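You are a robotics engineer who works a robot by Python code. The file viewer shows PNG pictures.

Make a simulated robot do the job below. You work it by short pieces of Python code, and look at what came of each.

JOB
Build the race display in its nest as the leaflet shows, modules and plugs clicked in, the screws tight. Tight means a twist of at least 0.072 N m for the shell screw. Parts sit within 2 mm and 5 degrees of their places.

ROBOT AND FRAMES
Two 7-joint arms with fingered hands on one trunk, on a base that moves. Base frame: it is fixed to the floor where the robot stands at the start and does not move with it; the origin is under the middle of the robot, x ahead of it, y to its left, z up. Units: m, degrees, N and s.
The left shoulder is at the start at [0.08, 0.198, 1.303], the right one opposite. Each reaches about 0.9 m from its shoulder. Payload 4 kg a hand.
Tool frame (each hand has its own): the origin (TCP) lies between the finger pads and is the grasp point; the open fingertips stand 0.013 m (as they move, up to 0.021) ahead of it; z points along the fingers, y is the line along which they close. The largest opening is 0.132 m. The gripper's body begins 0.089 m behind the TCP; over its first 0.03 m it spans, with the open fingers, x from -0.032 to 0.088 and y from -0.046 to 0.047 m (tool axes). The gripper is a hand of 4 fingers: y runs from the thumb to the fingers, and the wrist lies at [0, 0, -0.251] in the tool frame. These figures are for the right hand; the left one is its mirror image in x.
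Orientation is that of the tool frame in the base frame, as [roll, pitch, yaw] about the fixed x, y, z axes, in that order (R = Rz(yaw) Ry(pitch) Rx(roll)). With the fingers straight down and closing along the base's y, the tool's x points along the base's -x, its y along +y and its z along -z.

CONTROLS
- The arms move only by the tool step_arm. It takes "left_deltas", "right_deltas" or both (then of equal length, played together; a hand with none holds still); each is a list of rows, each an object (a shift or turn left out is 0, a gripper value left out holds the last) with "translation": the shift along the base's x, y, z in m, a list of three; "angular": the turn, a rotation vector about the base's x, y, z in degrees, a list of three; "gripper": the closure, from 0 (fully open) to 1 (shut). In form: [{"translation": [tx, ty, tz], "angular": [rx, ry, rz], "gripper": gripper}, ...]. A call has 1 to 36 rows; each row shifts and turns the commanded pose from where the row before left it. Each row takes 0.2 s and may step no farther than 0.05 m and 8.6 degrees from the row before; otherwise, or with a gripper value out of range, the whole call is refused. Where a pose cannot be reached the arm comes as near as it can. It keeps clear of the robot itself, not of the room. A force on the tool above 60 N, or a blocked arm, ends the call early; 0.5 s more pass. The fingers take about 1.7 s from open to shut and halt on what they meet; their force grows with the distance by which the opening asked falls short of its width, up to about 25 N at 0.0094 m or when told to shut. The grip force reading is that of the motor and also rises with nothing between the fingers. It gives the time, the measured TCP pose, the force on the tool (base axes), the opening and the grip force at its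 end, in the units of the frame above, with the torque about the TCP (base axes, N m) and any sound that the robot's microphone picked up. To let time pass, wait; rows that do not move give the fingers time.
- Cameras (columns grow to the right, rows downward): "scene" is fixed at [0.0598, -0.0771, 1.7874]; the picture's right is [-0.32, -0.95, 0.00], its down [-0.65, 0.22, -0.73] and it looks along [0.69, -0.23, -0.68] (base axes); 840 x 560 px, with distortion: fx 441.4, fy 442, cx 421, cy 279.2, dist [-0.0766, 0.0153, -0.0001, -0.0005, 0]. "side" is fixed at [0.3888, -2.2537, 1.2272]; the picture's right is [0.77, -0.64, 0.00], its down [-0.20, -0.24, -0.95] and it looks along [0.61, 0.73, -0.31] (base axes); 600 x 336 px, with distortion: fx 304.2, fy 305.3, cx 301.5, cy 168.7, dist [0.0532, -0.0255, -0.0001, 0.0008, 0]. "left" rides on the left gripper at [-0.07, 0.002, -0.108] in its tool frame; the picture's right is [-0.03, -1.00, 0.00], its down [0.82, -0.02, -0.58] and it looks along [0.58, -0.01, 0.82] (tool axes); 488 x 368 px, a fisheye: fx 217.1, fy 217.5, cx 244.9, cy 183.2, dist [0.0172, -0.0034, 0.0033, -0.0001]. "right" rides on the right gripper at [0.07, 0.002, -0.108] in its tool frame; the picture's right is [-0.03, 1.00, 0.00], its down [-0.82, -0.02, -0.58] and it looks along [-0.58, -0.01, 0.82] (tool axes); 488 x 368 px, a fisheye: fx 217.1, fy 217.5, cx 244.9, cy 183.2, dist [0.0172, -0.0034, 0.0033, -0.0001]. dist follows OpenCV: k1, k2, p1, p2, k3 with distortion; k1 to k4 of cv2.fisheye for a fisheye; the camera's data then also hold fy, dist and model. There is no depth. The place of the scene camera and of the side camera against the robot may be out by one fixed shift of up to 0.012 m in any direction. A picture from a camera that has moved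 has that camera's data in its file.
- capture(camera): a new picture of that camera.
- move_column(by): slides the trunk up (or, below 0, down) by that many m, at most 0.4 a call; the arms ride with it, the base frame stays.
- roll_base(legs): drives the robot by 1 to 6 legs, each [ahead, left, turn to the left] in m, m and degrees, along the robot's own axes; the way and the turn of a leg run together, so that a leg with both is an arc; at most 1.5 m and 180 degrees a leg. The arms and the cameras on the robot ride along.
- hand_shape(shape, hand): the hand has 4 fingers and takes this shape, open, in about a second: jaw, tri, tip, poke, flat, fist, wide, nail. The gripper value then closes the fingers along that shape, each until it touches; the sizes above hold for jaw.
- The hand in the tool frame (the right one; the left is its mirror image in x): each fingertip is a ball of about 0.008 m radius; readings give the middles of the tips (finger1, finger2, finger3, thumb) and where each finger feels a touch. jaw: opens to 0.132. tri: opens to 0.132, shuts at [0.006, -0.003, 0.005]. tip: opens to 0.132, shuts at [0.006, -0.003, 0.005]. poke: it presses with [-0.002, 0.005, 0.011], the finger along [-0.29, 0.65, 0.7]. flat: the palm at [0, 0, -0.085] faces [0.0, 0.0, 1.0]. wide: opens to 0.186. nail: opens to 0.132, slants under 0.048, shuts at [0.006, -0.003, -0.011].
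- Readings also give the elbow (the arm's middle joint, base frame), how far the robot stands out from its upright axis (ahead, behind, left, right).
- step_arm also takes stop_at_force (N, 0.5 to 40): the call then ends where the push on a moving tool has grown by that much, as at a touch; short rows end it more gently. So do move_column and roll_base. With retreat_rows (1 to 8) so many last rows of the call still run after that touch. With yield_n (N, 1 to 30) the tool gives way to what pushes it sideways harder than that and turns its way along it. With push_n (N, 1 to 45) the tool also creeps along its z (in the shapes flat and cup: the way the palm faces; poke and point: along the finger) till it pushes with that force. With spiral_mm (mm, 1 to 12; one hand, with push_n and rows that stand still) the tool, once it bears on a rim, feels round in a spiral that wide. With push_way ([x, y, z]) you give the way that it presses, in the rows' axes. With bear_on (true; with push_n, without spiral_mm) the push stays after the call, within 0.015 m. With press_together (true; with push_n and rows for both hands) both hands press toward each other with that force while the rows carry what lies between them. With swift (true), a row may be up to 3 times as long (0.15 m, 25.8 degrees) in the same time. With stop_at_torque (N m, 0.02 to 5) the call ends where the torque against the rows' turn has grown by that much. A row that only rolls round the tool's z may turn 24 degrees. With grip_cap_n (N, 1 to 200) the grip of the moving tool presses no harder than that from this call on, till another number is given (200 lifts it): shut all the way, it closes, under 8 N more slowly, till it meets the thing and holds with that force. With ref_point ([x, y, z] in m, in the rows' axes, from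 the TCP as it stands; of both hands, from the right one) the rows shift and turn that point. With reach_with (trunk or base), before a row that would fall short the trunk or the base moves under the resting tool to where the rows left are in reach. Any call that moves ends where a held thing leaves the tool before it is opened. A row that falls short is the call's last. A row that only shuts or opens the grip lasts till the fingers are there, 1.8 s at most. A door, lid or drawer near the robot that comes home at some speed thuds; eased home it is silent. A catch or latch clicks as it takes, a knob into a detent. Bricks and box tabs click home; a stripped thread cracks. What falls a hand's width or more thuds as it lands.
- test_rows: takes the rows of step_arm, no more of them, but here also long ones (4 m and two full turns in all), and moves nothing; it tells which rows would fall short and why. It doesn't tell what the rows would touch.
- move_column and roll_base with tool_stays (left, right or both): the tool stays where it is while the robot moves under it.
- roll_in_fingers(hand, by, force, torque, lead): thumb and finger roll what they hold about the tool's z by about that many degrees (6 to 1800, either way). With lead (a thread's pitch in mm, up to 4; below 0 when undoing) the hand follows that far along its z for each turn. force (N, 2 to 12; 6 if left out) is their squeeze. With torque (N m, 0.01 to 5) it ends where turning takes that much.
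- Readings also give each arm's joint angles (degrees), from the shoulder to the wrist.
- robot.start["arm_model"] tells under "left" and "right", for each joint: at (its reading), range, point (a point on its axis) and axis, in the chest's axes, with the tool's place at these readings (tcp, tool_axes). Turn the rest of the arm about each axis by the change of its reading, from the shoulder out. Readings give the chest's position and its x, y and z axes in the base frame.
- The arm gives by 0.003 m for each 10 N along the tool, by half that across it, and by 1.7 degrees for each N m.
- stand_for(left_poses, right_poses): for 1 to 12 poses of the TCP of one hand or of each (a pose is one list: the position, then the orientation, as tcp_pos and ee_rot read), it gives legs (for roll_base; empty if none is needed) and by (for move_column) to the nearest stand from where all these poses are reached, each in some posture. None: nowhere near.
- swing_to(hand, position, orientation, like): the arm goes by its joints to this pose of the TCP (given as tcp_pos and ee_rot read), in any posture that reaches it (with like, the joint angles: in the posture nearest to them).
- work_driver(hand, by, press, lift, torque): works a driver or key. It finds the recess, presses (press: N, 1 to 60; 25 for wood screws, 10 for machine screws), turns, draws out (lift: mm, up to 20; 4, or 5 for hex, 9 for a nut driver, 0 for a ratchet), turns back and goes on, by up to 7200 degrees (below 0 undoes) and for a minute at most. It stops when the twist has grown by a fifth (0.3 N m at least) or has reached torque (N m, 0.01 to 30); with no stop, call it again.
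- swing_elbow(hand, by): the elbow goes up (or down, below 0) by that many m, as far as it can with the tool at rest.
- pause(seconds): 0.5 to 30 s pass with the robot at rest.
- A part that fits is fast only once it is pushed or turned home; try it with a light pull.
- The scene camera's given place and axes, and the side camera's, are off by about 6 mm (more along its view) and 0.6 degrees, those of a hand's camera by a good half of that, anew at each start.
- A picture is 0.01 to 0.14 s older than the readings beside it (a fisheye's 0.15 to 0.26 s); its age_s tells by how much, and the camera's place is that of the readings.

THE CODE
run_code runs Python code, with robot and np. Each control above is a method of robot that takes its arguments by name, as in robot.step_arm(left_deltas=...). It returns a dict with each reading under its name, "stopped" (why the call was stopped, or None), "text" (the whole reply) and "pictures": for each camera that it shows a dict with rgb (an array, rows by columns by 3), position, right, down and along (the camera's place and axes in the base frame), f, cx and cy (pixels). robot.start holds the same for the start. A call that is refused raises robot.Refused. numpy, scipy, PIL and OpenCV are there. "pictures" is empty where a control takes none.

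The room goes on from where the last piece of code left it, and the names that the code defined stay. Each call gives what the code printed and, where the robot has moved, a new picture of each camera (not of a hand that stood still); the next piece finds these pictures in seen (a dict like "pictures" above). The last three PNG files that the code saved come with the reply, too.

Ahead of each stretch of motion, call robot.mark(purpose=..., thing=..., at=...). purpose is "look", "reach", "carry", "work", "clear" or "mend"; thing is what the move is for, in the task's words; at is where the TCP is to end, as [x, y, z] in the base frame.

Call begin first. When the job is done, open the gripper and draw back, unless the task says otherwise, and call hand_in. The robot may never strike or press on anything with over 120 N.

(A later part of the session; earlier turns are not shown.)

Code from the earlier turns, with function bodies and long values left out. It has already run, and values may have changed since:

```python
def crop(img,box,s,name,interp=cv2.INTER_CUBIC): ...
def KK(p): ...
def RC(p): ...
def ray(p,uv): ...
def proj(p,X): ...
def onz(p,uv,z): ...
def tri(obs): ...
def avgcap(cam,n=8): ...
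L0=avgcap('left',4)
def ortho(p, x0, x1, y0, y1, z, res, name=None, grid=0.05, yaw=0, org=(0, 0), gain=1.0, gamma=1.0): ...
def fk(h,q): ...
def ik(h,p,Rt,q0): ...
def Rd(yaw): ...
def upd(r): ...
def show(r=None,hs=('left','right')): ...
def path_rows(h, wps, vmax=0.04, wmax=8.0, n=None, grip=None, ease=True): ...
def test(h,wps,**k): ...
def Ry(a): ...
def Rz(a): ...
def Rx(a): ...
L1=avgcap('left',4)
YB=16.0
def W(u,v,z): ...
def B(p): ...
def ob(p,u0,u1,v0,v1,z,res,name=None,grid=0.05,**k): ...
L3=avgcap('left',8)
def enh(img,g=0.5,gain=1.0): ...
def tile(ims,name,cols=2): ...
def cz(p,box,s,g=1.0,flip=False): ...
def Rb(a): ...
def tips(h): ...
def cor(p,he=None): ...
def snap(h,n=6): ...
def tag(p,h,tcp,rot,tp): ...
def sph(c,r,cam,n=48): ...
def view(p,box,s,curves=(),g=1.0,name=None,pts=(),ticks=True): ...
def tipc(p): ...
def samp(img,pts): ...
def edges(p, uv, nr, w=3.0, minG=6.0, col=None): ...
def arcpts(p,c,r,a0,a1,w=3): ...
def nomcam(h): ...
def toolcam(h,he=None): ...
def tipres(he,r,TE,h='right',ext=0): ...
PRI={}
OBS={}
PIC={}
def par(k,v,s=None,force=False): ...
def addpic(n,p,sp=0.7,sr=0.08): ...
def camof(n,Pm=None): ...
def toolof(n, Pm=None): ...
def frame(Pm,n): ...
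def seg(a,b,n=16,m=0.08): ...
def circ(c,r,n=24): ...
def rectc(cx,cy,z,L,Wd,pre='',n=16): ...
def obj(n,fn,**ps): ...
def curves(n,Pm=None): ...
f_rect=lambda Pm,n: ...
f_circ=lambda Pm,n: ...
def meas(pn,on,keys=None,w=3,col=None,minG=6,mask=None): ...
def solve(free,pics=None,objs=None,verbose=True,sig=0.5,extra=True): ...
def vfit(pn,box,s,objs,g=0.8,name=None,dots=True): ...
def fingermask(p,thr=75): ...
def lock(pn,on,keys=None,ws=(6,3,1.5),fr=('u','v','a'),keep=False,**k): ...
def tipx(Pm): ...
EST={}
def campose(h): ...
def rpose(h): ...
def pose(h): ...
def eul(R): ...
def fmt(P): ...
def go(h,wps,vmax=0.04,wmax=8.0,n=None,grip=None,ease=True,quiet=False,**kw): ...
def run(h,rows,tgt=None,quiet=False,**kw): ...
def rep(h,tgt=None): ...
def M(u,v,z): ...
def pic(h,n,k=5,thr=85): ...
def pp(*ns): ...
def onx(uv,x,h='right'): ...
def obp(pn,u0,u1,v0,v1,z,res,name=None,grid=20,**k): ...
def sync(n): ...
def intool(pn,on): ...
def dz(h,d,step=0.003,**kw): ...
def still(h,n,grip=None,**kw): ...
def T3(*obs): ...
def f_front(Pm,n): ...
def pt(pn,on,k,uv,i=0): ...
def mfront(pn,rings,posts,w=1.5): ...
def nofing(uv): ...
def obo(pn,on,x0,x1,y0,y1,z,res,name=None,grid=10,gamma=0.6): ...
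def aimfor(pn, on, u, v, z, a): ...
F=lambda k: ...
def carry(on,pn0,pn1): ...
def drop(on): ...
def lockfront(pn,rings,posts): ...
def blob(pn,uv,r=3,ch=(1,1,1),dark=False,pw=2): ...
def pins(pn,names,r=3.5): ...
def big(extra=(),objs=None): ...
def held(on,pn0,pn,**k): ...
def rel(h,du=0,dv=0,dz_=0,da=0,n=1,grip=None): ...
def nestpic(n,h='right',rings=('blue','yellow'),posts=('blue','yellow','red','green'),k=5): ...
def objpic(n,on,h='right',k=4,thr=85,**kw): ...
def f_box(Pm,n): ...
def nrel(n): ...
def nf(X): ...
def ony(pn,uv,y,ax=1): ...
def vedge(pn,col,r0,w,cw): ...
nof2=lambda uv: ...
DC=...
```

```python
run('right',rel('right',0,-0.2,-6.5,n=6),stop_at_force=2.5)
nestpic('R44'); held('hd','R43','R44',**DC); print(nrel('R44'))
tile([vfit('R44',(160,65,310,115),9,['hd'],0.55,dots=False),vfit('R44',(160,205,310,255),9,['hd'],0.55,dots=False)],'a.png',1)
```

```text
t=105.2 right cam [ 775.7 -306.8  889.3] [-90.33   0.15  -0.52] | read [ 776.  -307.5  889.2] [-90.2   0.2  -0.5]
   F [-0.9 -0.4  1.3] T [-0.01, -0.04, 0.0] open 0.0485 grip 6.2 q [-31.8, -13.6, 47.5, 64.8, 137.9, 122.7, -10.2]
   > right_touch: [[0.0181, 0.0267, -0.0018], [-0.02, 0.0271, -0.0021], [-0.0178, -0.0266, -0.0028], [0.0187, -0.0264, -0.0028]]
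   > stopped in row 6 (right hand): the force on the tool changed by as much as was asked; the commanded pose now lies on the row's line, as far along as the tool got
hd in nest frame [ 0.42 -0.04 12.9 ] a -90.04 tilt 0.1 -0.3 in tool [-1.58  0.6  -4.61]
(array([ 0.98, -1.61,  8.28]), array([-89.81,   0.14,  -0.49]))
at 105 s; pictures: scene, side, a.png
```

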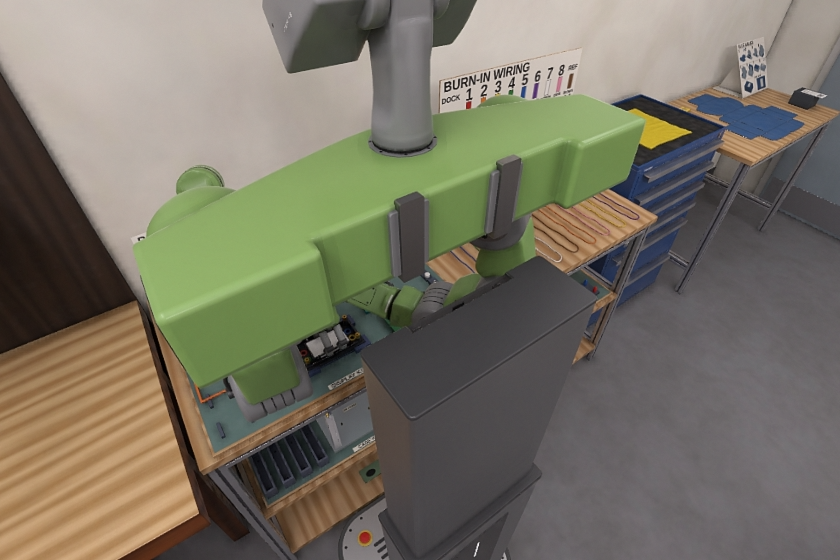

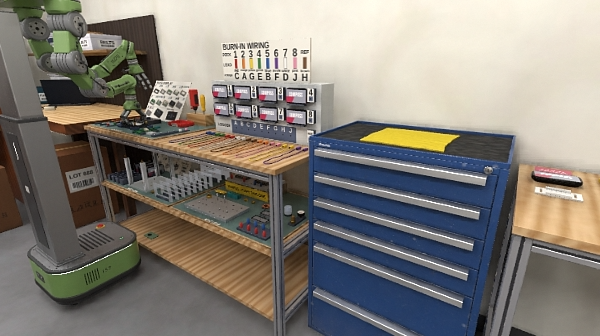

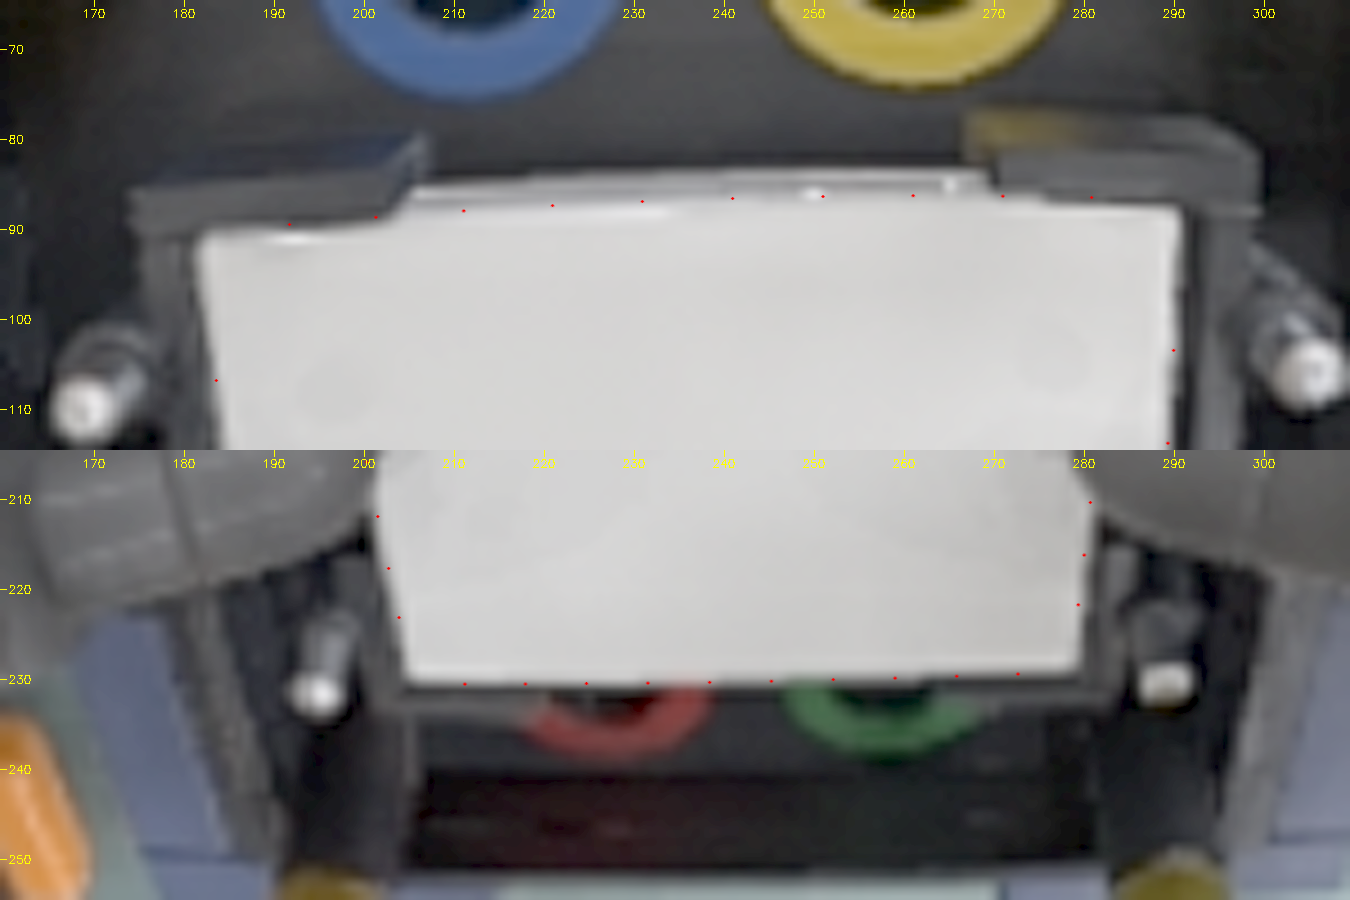

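```python
robot.mark(purpose='clear',thing='white sheet (step 4)',at=W(0.776,-0.31,0.93).tolist())
run('right',rel('right',dz_=1.5,grip=0.595)+rel('right',dz_=1.0)+rel('right',dz_=3)+rel('right',0,-5,40,n=2),grip_cap_n=200,quiet=True)
nestpic('R45',k=6)
view(PIC['R10'],(60,90,420,300),4,name='b.png',g=0.7)
tile([vfit('R45',(150,20,330,250),4,[],0.6),vfit('R45',(195,235,335,295),6,[],0.7)],'a.png')
tile([view(L1,(165,160,230,205),10,g=0.8,ticks=False)[::-1,::-1],view(L1,(175,115,230,160),10,g=0.8,ticks=False)[::-1,::-1],view(L0,(325,0,380,50),10,g=0.8),view(L3,(135,140,175,170),10)],'c.png')
```

```text
at 107 s; pictures: scene, right, side, b.png, a.png, c.png
```

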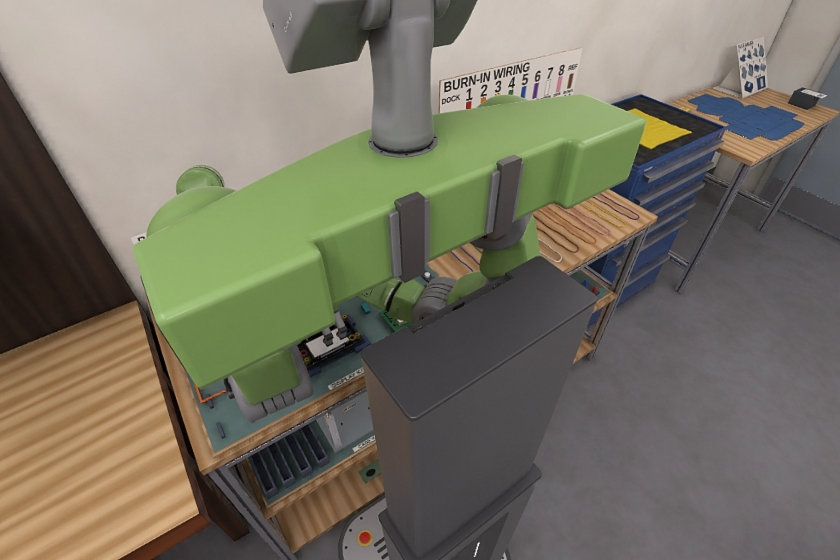

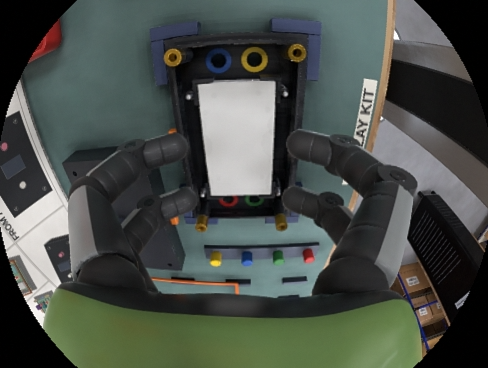

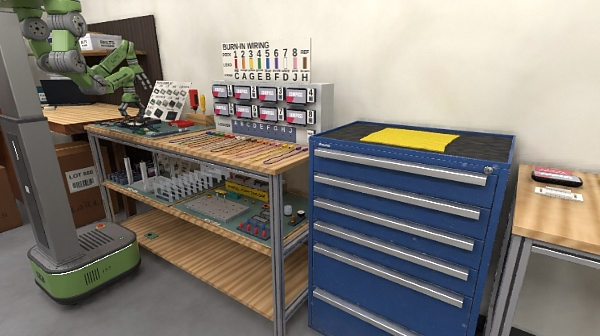

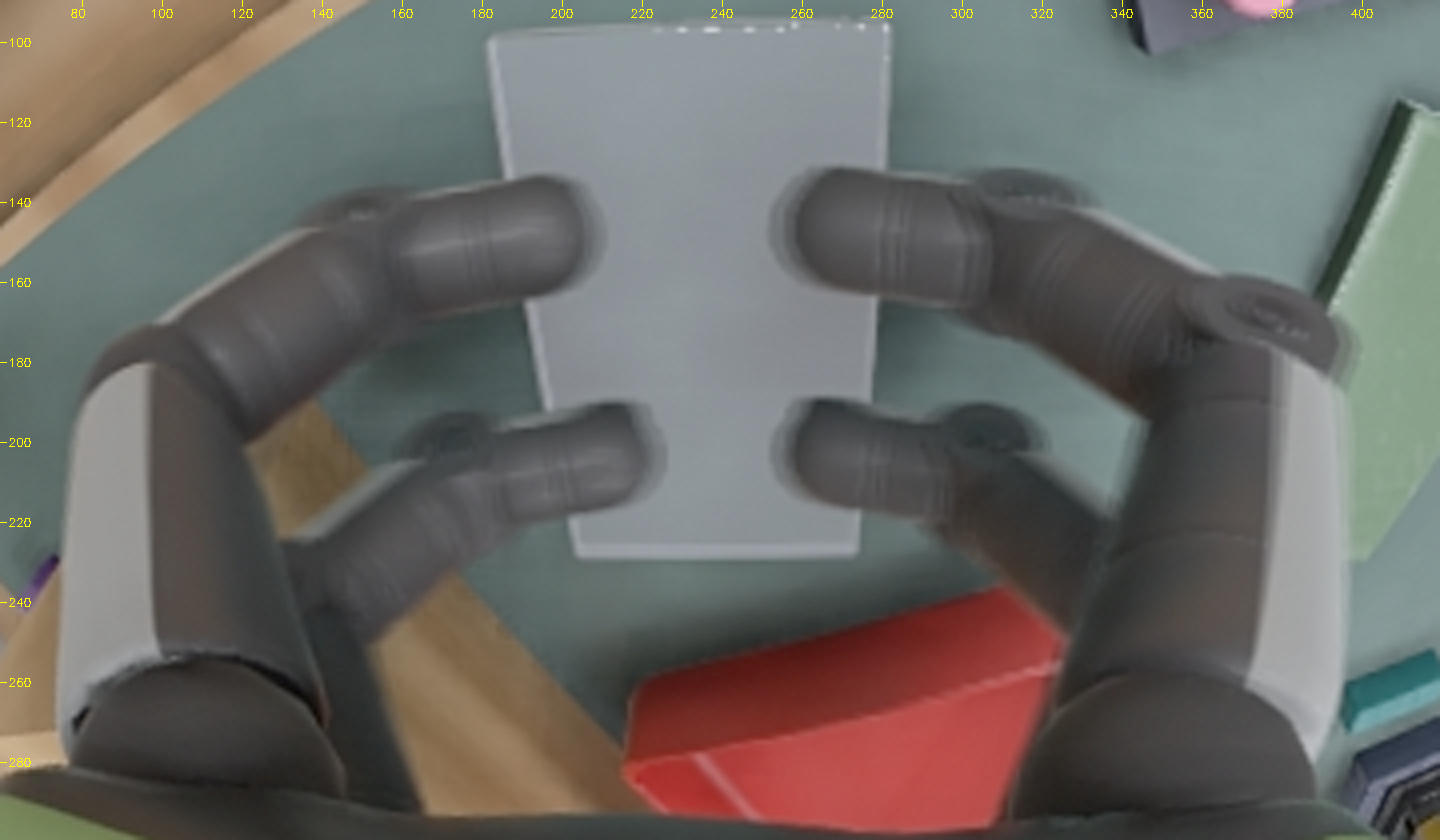

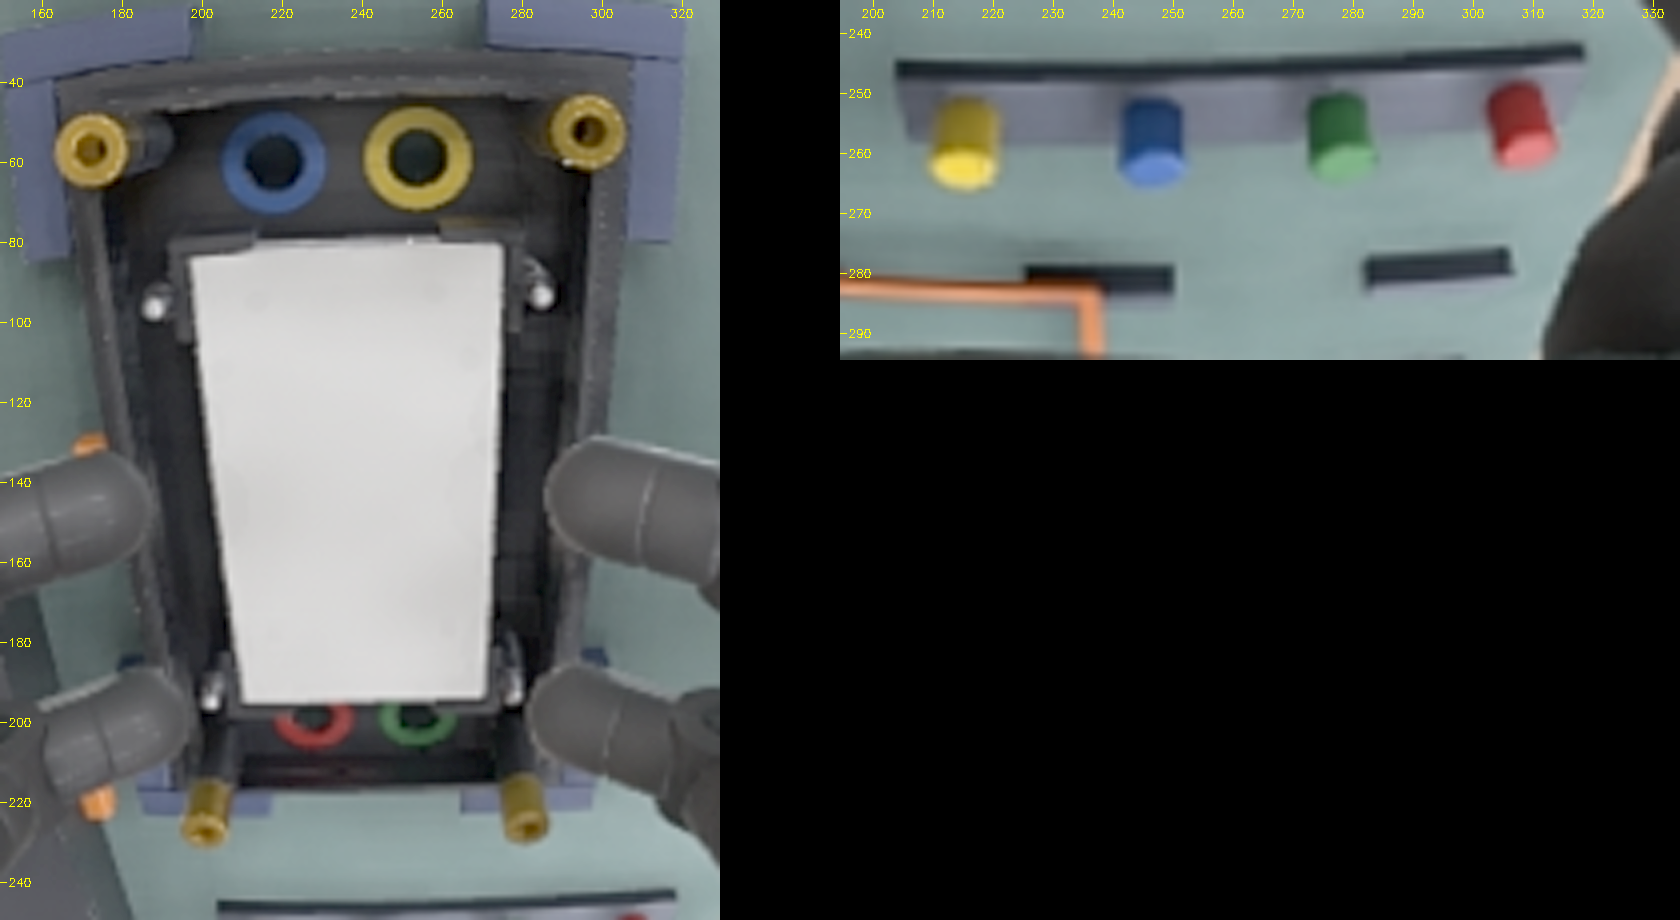

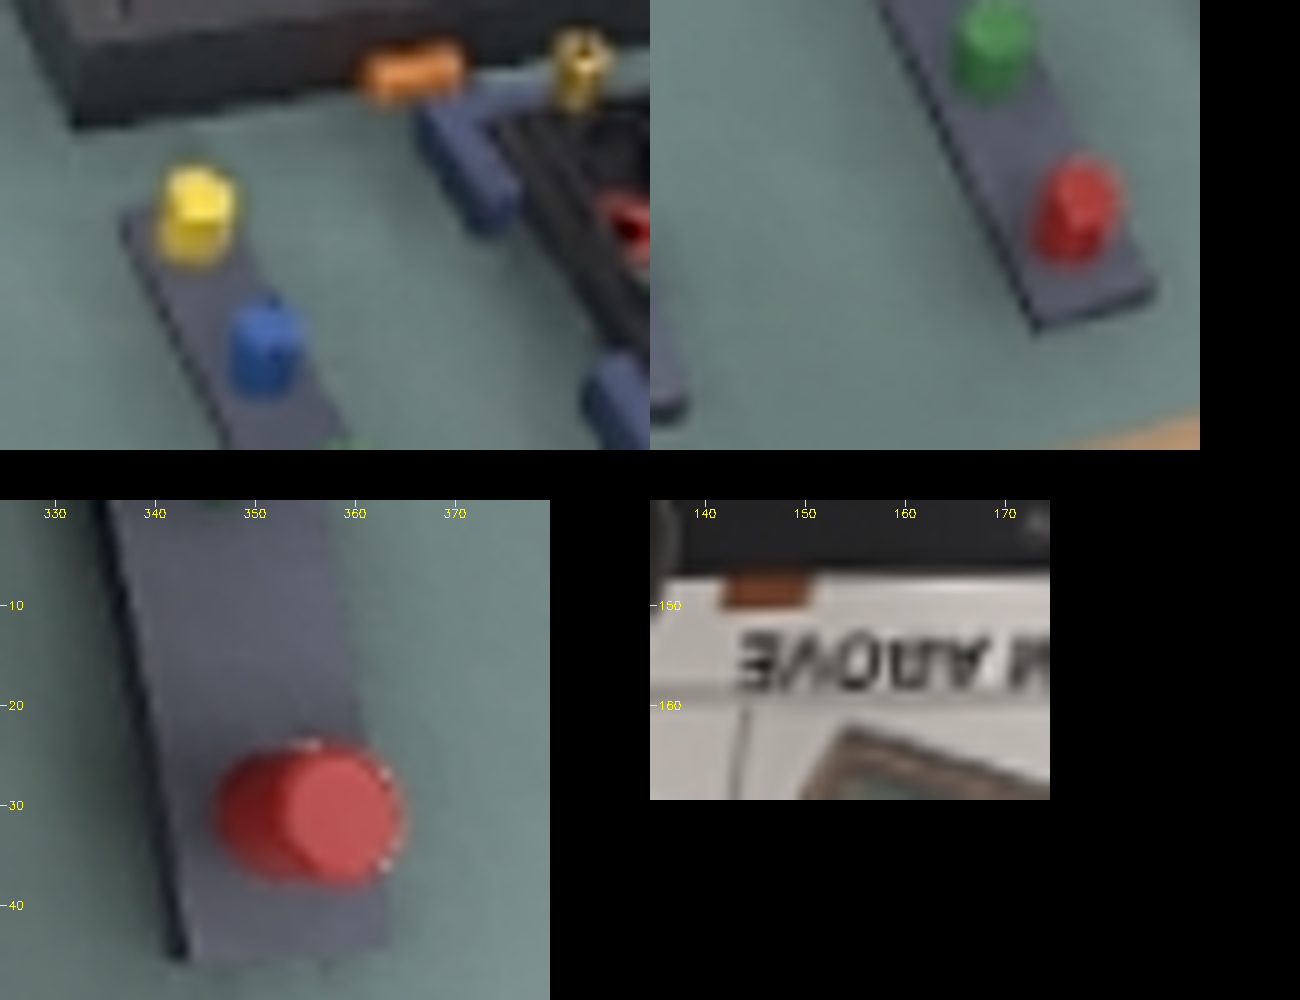

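```python
q=camof('L2'); C=curves('front')
for k,uv in dict(c_red=(194,85.8),c_green=(192.6,70.2),c_blue=(121.5,91.5),c_yellow=(118.7,77.2),pc_green=(190.7,60.8),pc_red=(197,110.5),pc_yellow=(101.6,72),pc_blue=(111.5,112)).items():
    print(k,np.round(proj(q,C[k])[0],1),uv); pt('L2','front',k,uv)
for i in range(6): PRI[f'pic.L2.{i}']=(0,10 if i<3 else 0.5)
solve(['pic.L2'],['L2'],['front'],False,extra=False)
for w in (2,1.5):
    mfront('L2',['blue','yellow','red','green'],['blue','yellow','red','green'],w); 
    for k in [k for k in OBS if k[0]=='L2' and k[2][:2] in ('c_','pc')]: del OBS[k]
    solve(['pic.L2'],['L2'],['front'],False,extra=False)
pp('pic.L2')
bl={'yellow':((255.3,101.7),(215.3,262.5)),'blue':((257,77.5),(246.8,262.3)),'green':((259,51),(278.3,261.3)),'red':((261.5,22.5),(308.7,259.5))}
for c,(a,b) in bl.items(): print(c,T3(('L2',a),('R45',b)))
tile([vfit('L2',(90,10,280,125),7,['front'],0.7,dots=False)],'a.png',1)
```

```text
c_red [192.9  86. ] (194, 85.8)
c_green [191.6  70.2] (192.6, 70.2)
c_blue [119.5  91.3] (121.5, 91.5)
c_yellow [115.9  77.2] (118.7, 77.2)
pc_green [189.9  60.8] (190.7, 60.8)
pc_red [194.2 109.2] (197, 110.5)
pc_yellow [98.7 71.7] (101.6, 72)
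pc_blue [111.1 113.4] (111.5, 112)
pic.L2 {'0': -0.09, '1': 1.08, '2': 3.98, '3': -0.01, '4': 0.12, '5': -0.08}
yellow (array([ 813.3, -146.3,  891.1]), [[0.0, 0.4], [0.5, -0.2]])
blue (array([ 773.6, -146.1,  891.2]), [[0.1, 0.4], [0.4, -0.2]])
green (array([ 733.9, -145.6,  891.3]), [[0.1, 0.4], [0.4, -0.2]])
red (array([ 693.8, -144.6,  891.2]), [[0.2, 0.5], [0.5, -0.2]])
at 107 s; pictures: a.png
```

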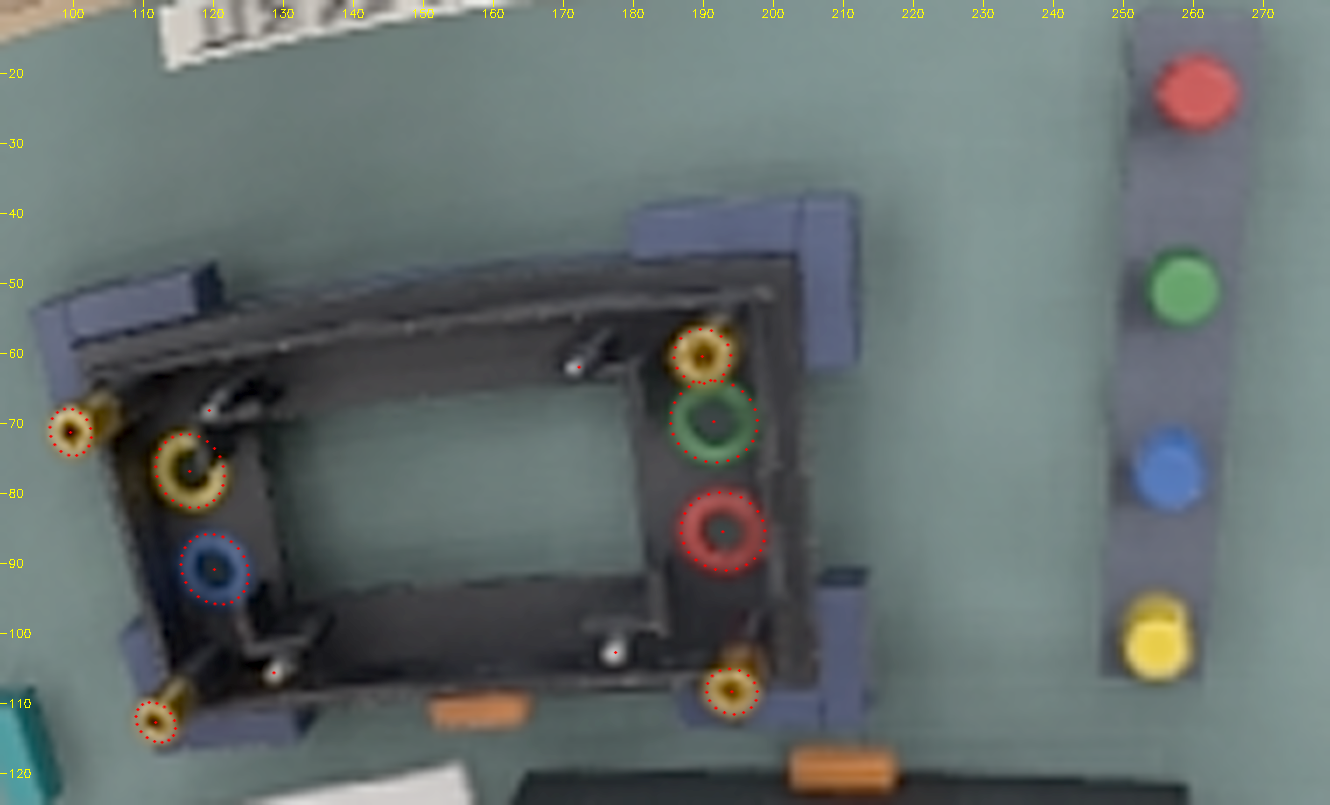

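```python
def f_cyl(Pm,n):
    return {'c':circ((0,0,0),Pm[n+'.r']),'b':circ((0,0,-Pm[n+'.h']),Pm[n+'.r'])}
BT={'yellow':(813.3,-146.3),'blue':(773.6,-146.1),'green':(733.9,-145.6),'red':(693.8,-144.6)}
for c,(u,v) in BT.items(): obj('b'+c,f_cyl,u=u,v=v,z=891.2,r=(7,0.5),h=(15,3))
obj('bh',lambda Pm,n:{**rectc(0,0,0,Pm[n+'.L'],Pm[n+'.W']),**rectc(0,0,-Pm[n+'.t'],Pm[n+'.L'],Pm[n+'.W'],'b')},u=753.6,v=-145.6,z=876.2,a=-0.6,L=150,W=24,t=6.5)
tile([vfit('R45',(195,235,325,275),11,['b'+c for c in BT]+['bh'],0.7,dots=False),vfit('R41',(185,258,335,298),10,['b'+c for c in BT]+['bh'],0.7,dots=False),vfit('R41',(185,258,335,298),10,[],0.7,dots=False)],'a.png',1)
ims=[obp('L2',780,1000,-320,-100,z,0.25,gamma=0.6) for z in (869.7,)]
tile(ims+[obp('R31',780,1000,-320,-100,869.7,0.25,gamma=0.6)],'b.png')
```

```text
at 107 s; pictures: a.png, b.png
```

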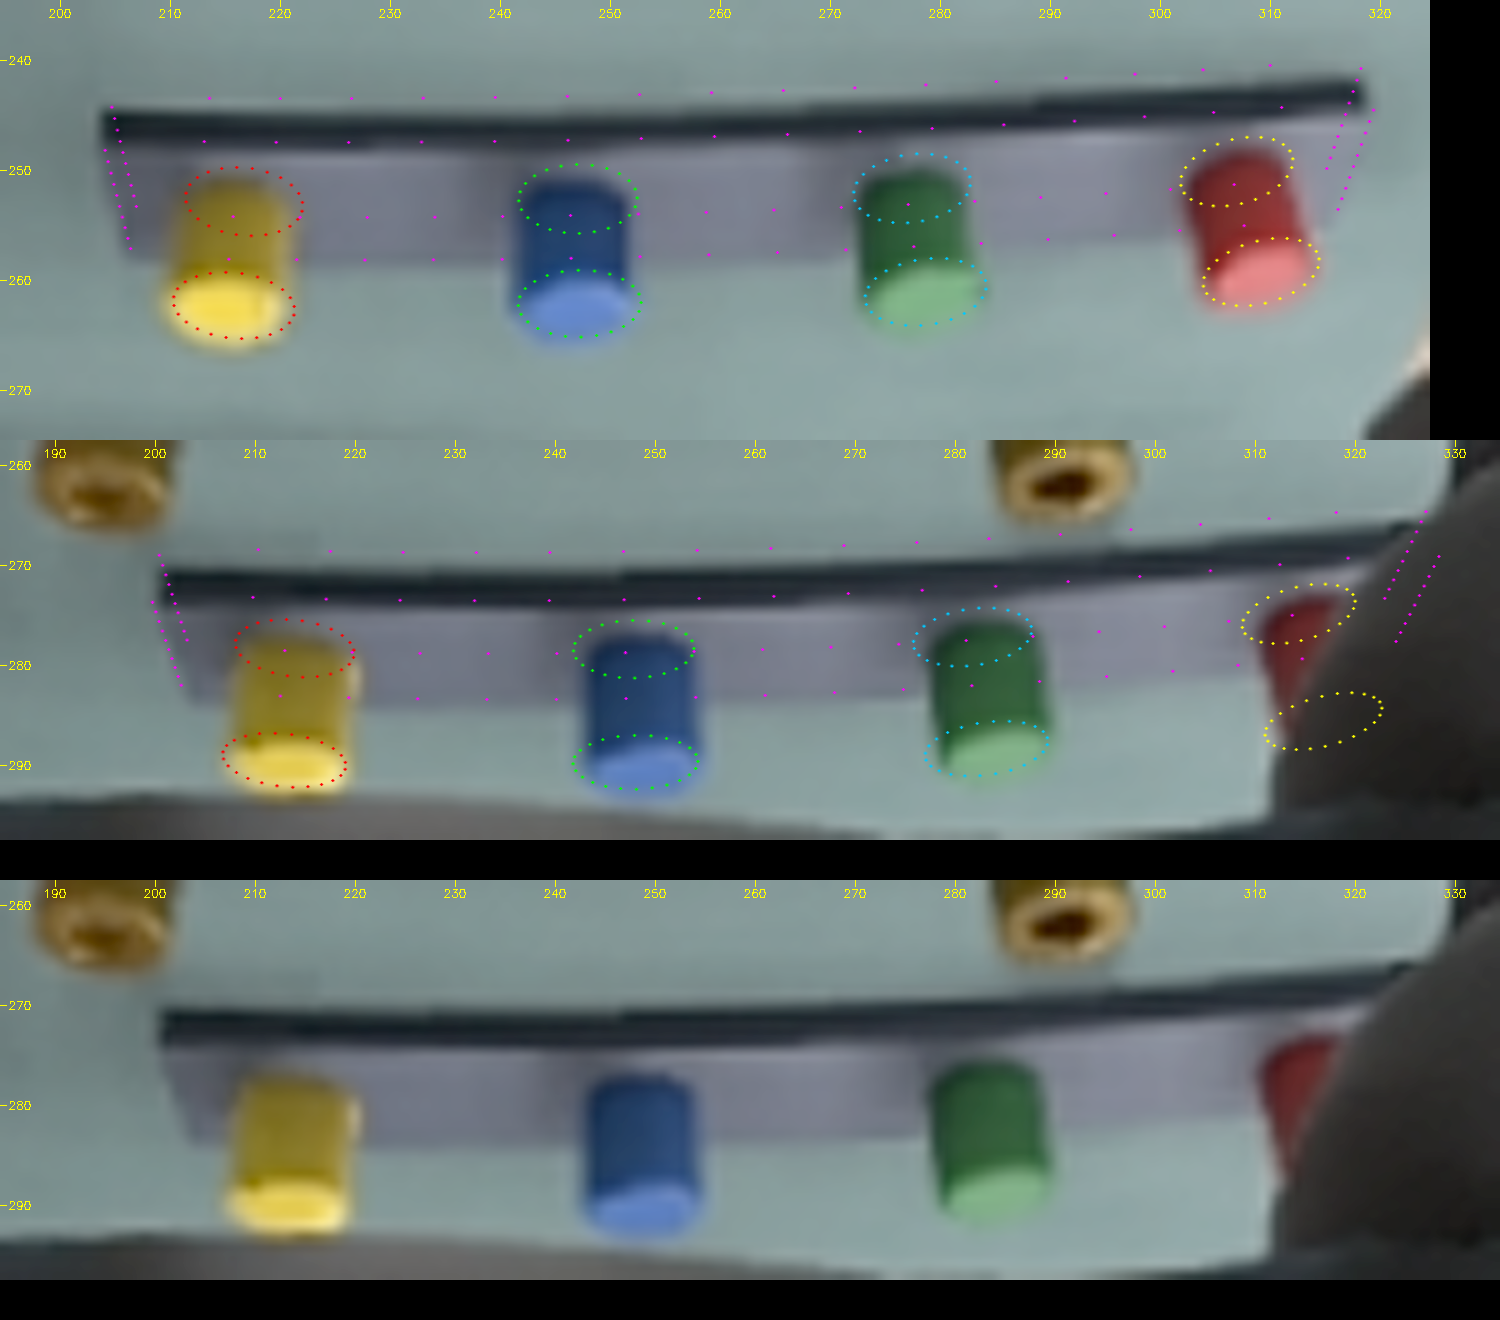

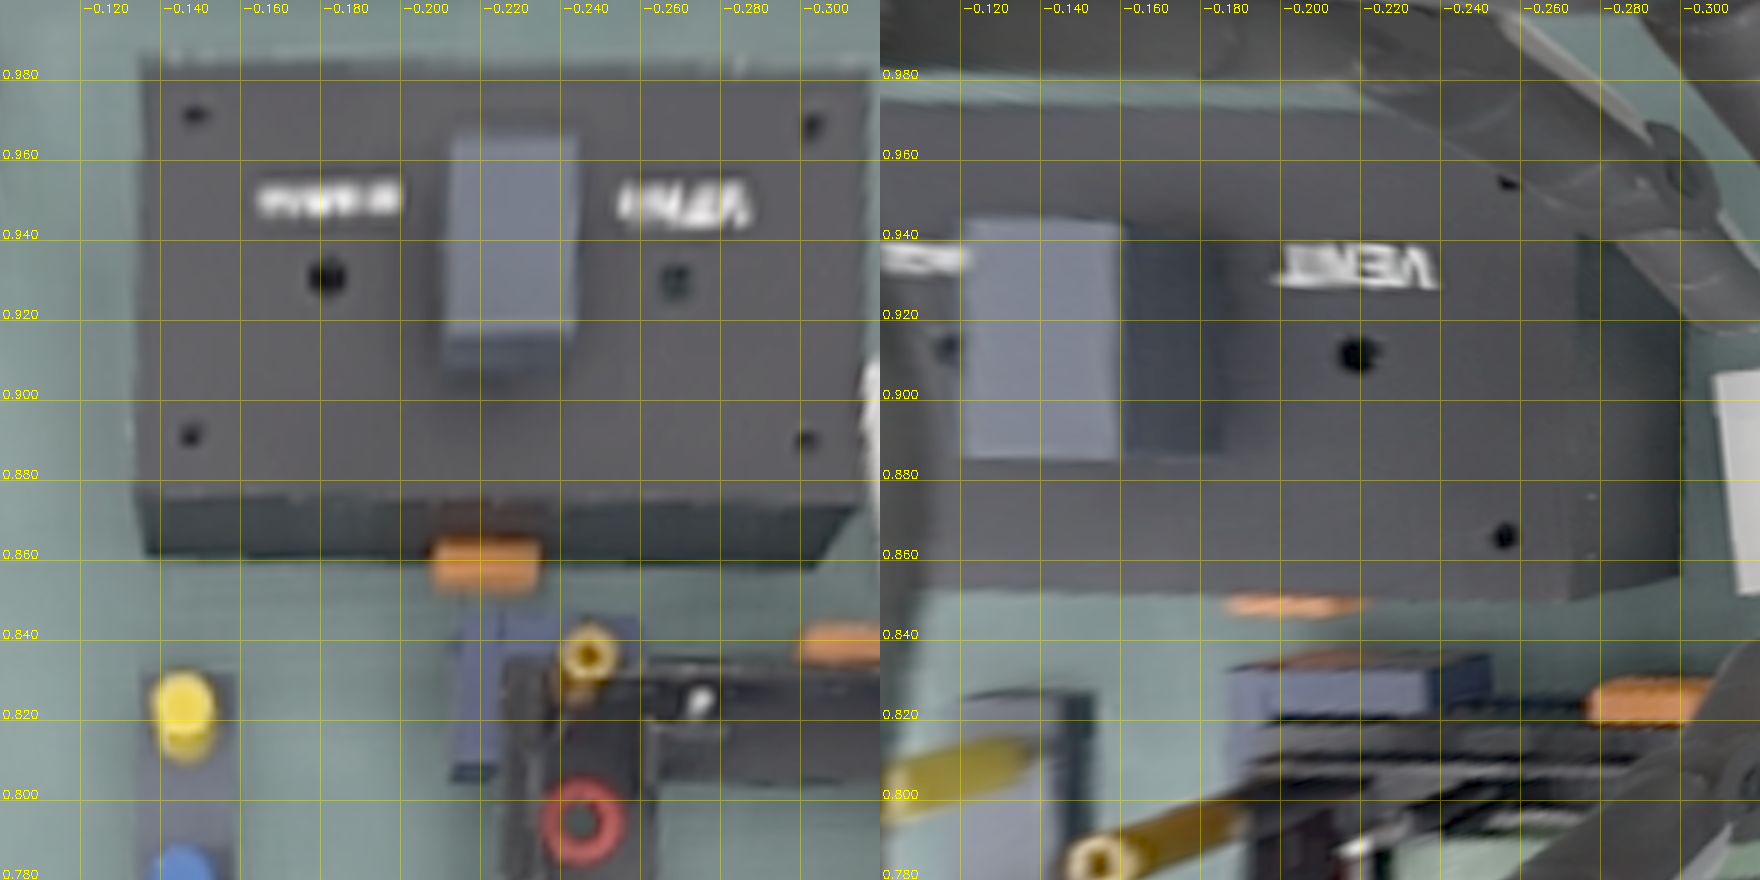

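```python
def Rbt(a,tilt=0,roll=0): return Rz(YB+a)@Ry(tilt)@Rx(roll)@Rx(180)
def go2(wl,wr,vmax=0.04,gl=None,gr=None,quiet=False,**kw):
    n=max(len(path_rows('left',wl,vmax)),len(path_rows('right',wr,vmax)))
    a=path_rows('left',wl,vmax,n=n,grip=gl); b=path_rows('right',wr,vmax,n=n,grip=gr)
    r=upd(robot.step_arm(left_deltas=a,right_deltas=b,**kw))
    for h in ('left','right'):
        EST[h]=campose(h)
        if not quiet: rep(h)
    return r
EST['left']=campose('left'); sync('R45')
GP=np.array([-0.018,0,-0.011])   # middle of the camera-side pair of the left hand, nail shape
def lgrip(u,v,z,R): return (M(u,v,z)-R@GP,R)
robot.mark(purpose='reach',thing='yellow button (step 5)',at=lgrip(813.3,-146.3,895.7,Rbt(0,-20))[0].tolist())
upd(robot.hand_shape(shape='nail',hand='left'))
RT=Rbt(0,-20)
wl=[lgrip(813.3,-146.3,975,RT),lgrip(813.3,-146.3,925,RT)]
wr=[(M(765,-380,975),None),(M(725,-505,965),Rb(-90))]
test('left',wl+[lgrip(813.3,-146.3,895,RT),lgrip(763.5,-369,930,RT),lgrip(763.5,-369,902,RT)]); test('right',wr)
go2(wl,wr,gl=0.80)
print(tips('left'))
p=addpic('L4',snap('left',5),1.3,0.1); p=addpic('R46',snap('right',5),1.3,0.1)
vfit('L4',(100,20,380,250),5,['byellow','bblue','bgreen','front'],0.7,name='a.png',dots=False)
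vfit('R46',(130,30,350,290),5,['front'],0.7,name='b.png',dots=False);
```

```text
14 left hand would fall short: row 10, 11, 12, 13 (row 10: the arm would meet the other arm; short by 0.036 m and 0.0 degrees; no clear posture reaches the last pose from here; it does with the base 0.0 m ahead and -0.1 to the left; it does with the tool turned by [-13.0, -26.0, -7.0] degrees about the base axes; with reach_with the robot looks for a place from which the rows are in reach)
left fingertips at the last pose, as now bent (base frame): [[0.861, -0.214, 0.888], [0.894, -0.205, 0.901], [0.853, -0.063, 0.901], [0.821, -0.072, 0.888]]
7 every row is in reach
right fingertips at the last pose, as now bent (base frame): [[0.809, -0.312, 0.97], [0.798, -0.277, 0.97], [0.865, -0.258, 0.97], [0.875, -0.293, 0.97]]
t=109.6 left cam [ 830.8 -145.5  921. ] [  0.18 -19.95   0.06] | read [ 831.6 -145.   922.1] [  0.2 -20.    0. ]
   F [-0.6  0.6 -0.7] T [-0.01, -0.01, 0.01] open 0.0304 grip 5.6 q [-5.3, -12.4, 13.9, 109.1, 142.3, 110.5, 59.1]
t=109.6 right cam [ 725.5 -507.3  964.8] [-90.29  -0.16   0.09] | read [ 725.6 -505.5  963.7] [-90.2  -0.2   0.1]
   F [0.2 0.4 0. ] T [0.02, 0.03, 0.01] open 0.0532 grip 0.0 q [-1.6, -46.8, 69.8, 84.0, 128.7, 136.1, -49.0]
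[[-0.0174  0.0213 -0.0116]
 [ 0.0183  0.0203 -0.0118]
 [ 0.0177 -0.0217 -0.0105]
 [-0.018  -0.0253 -0.0101]]
at 110 s; pictures: scene, right, left, side, a.png, b.png
```

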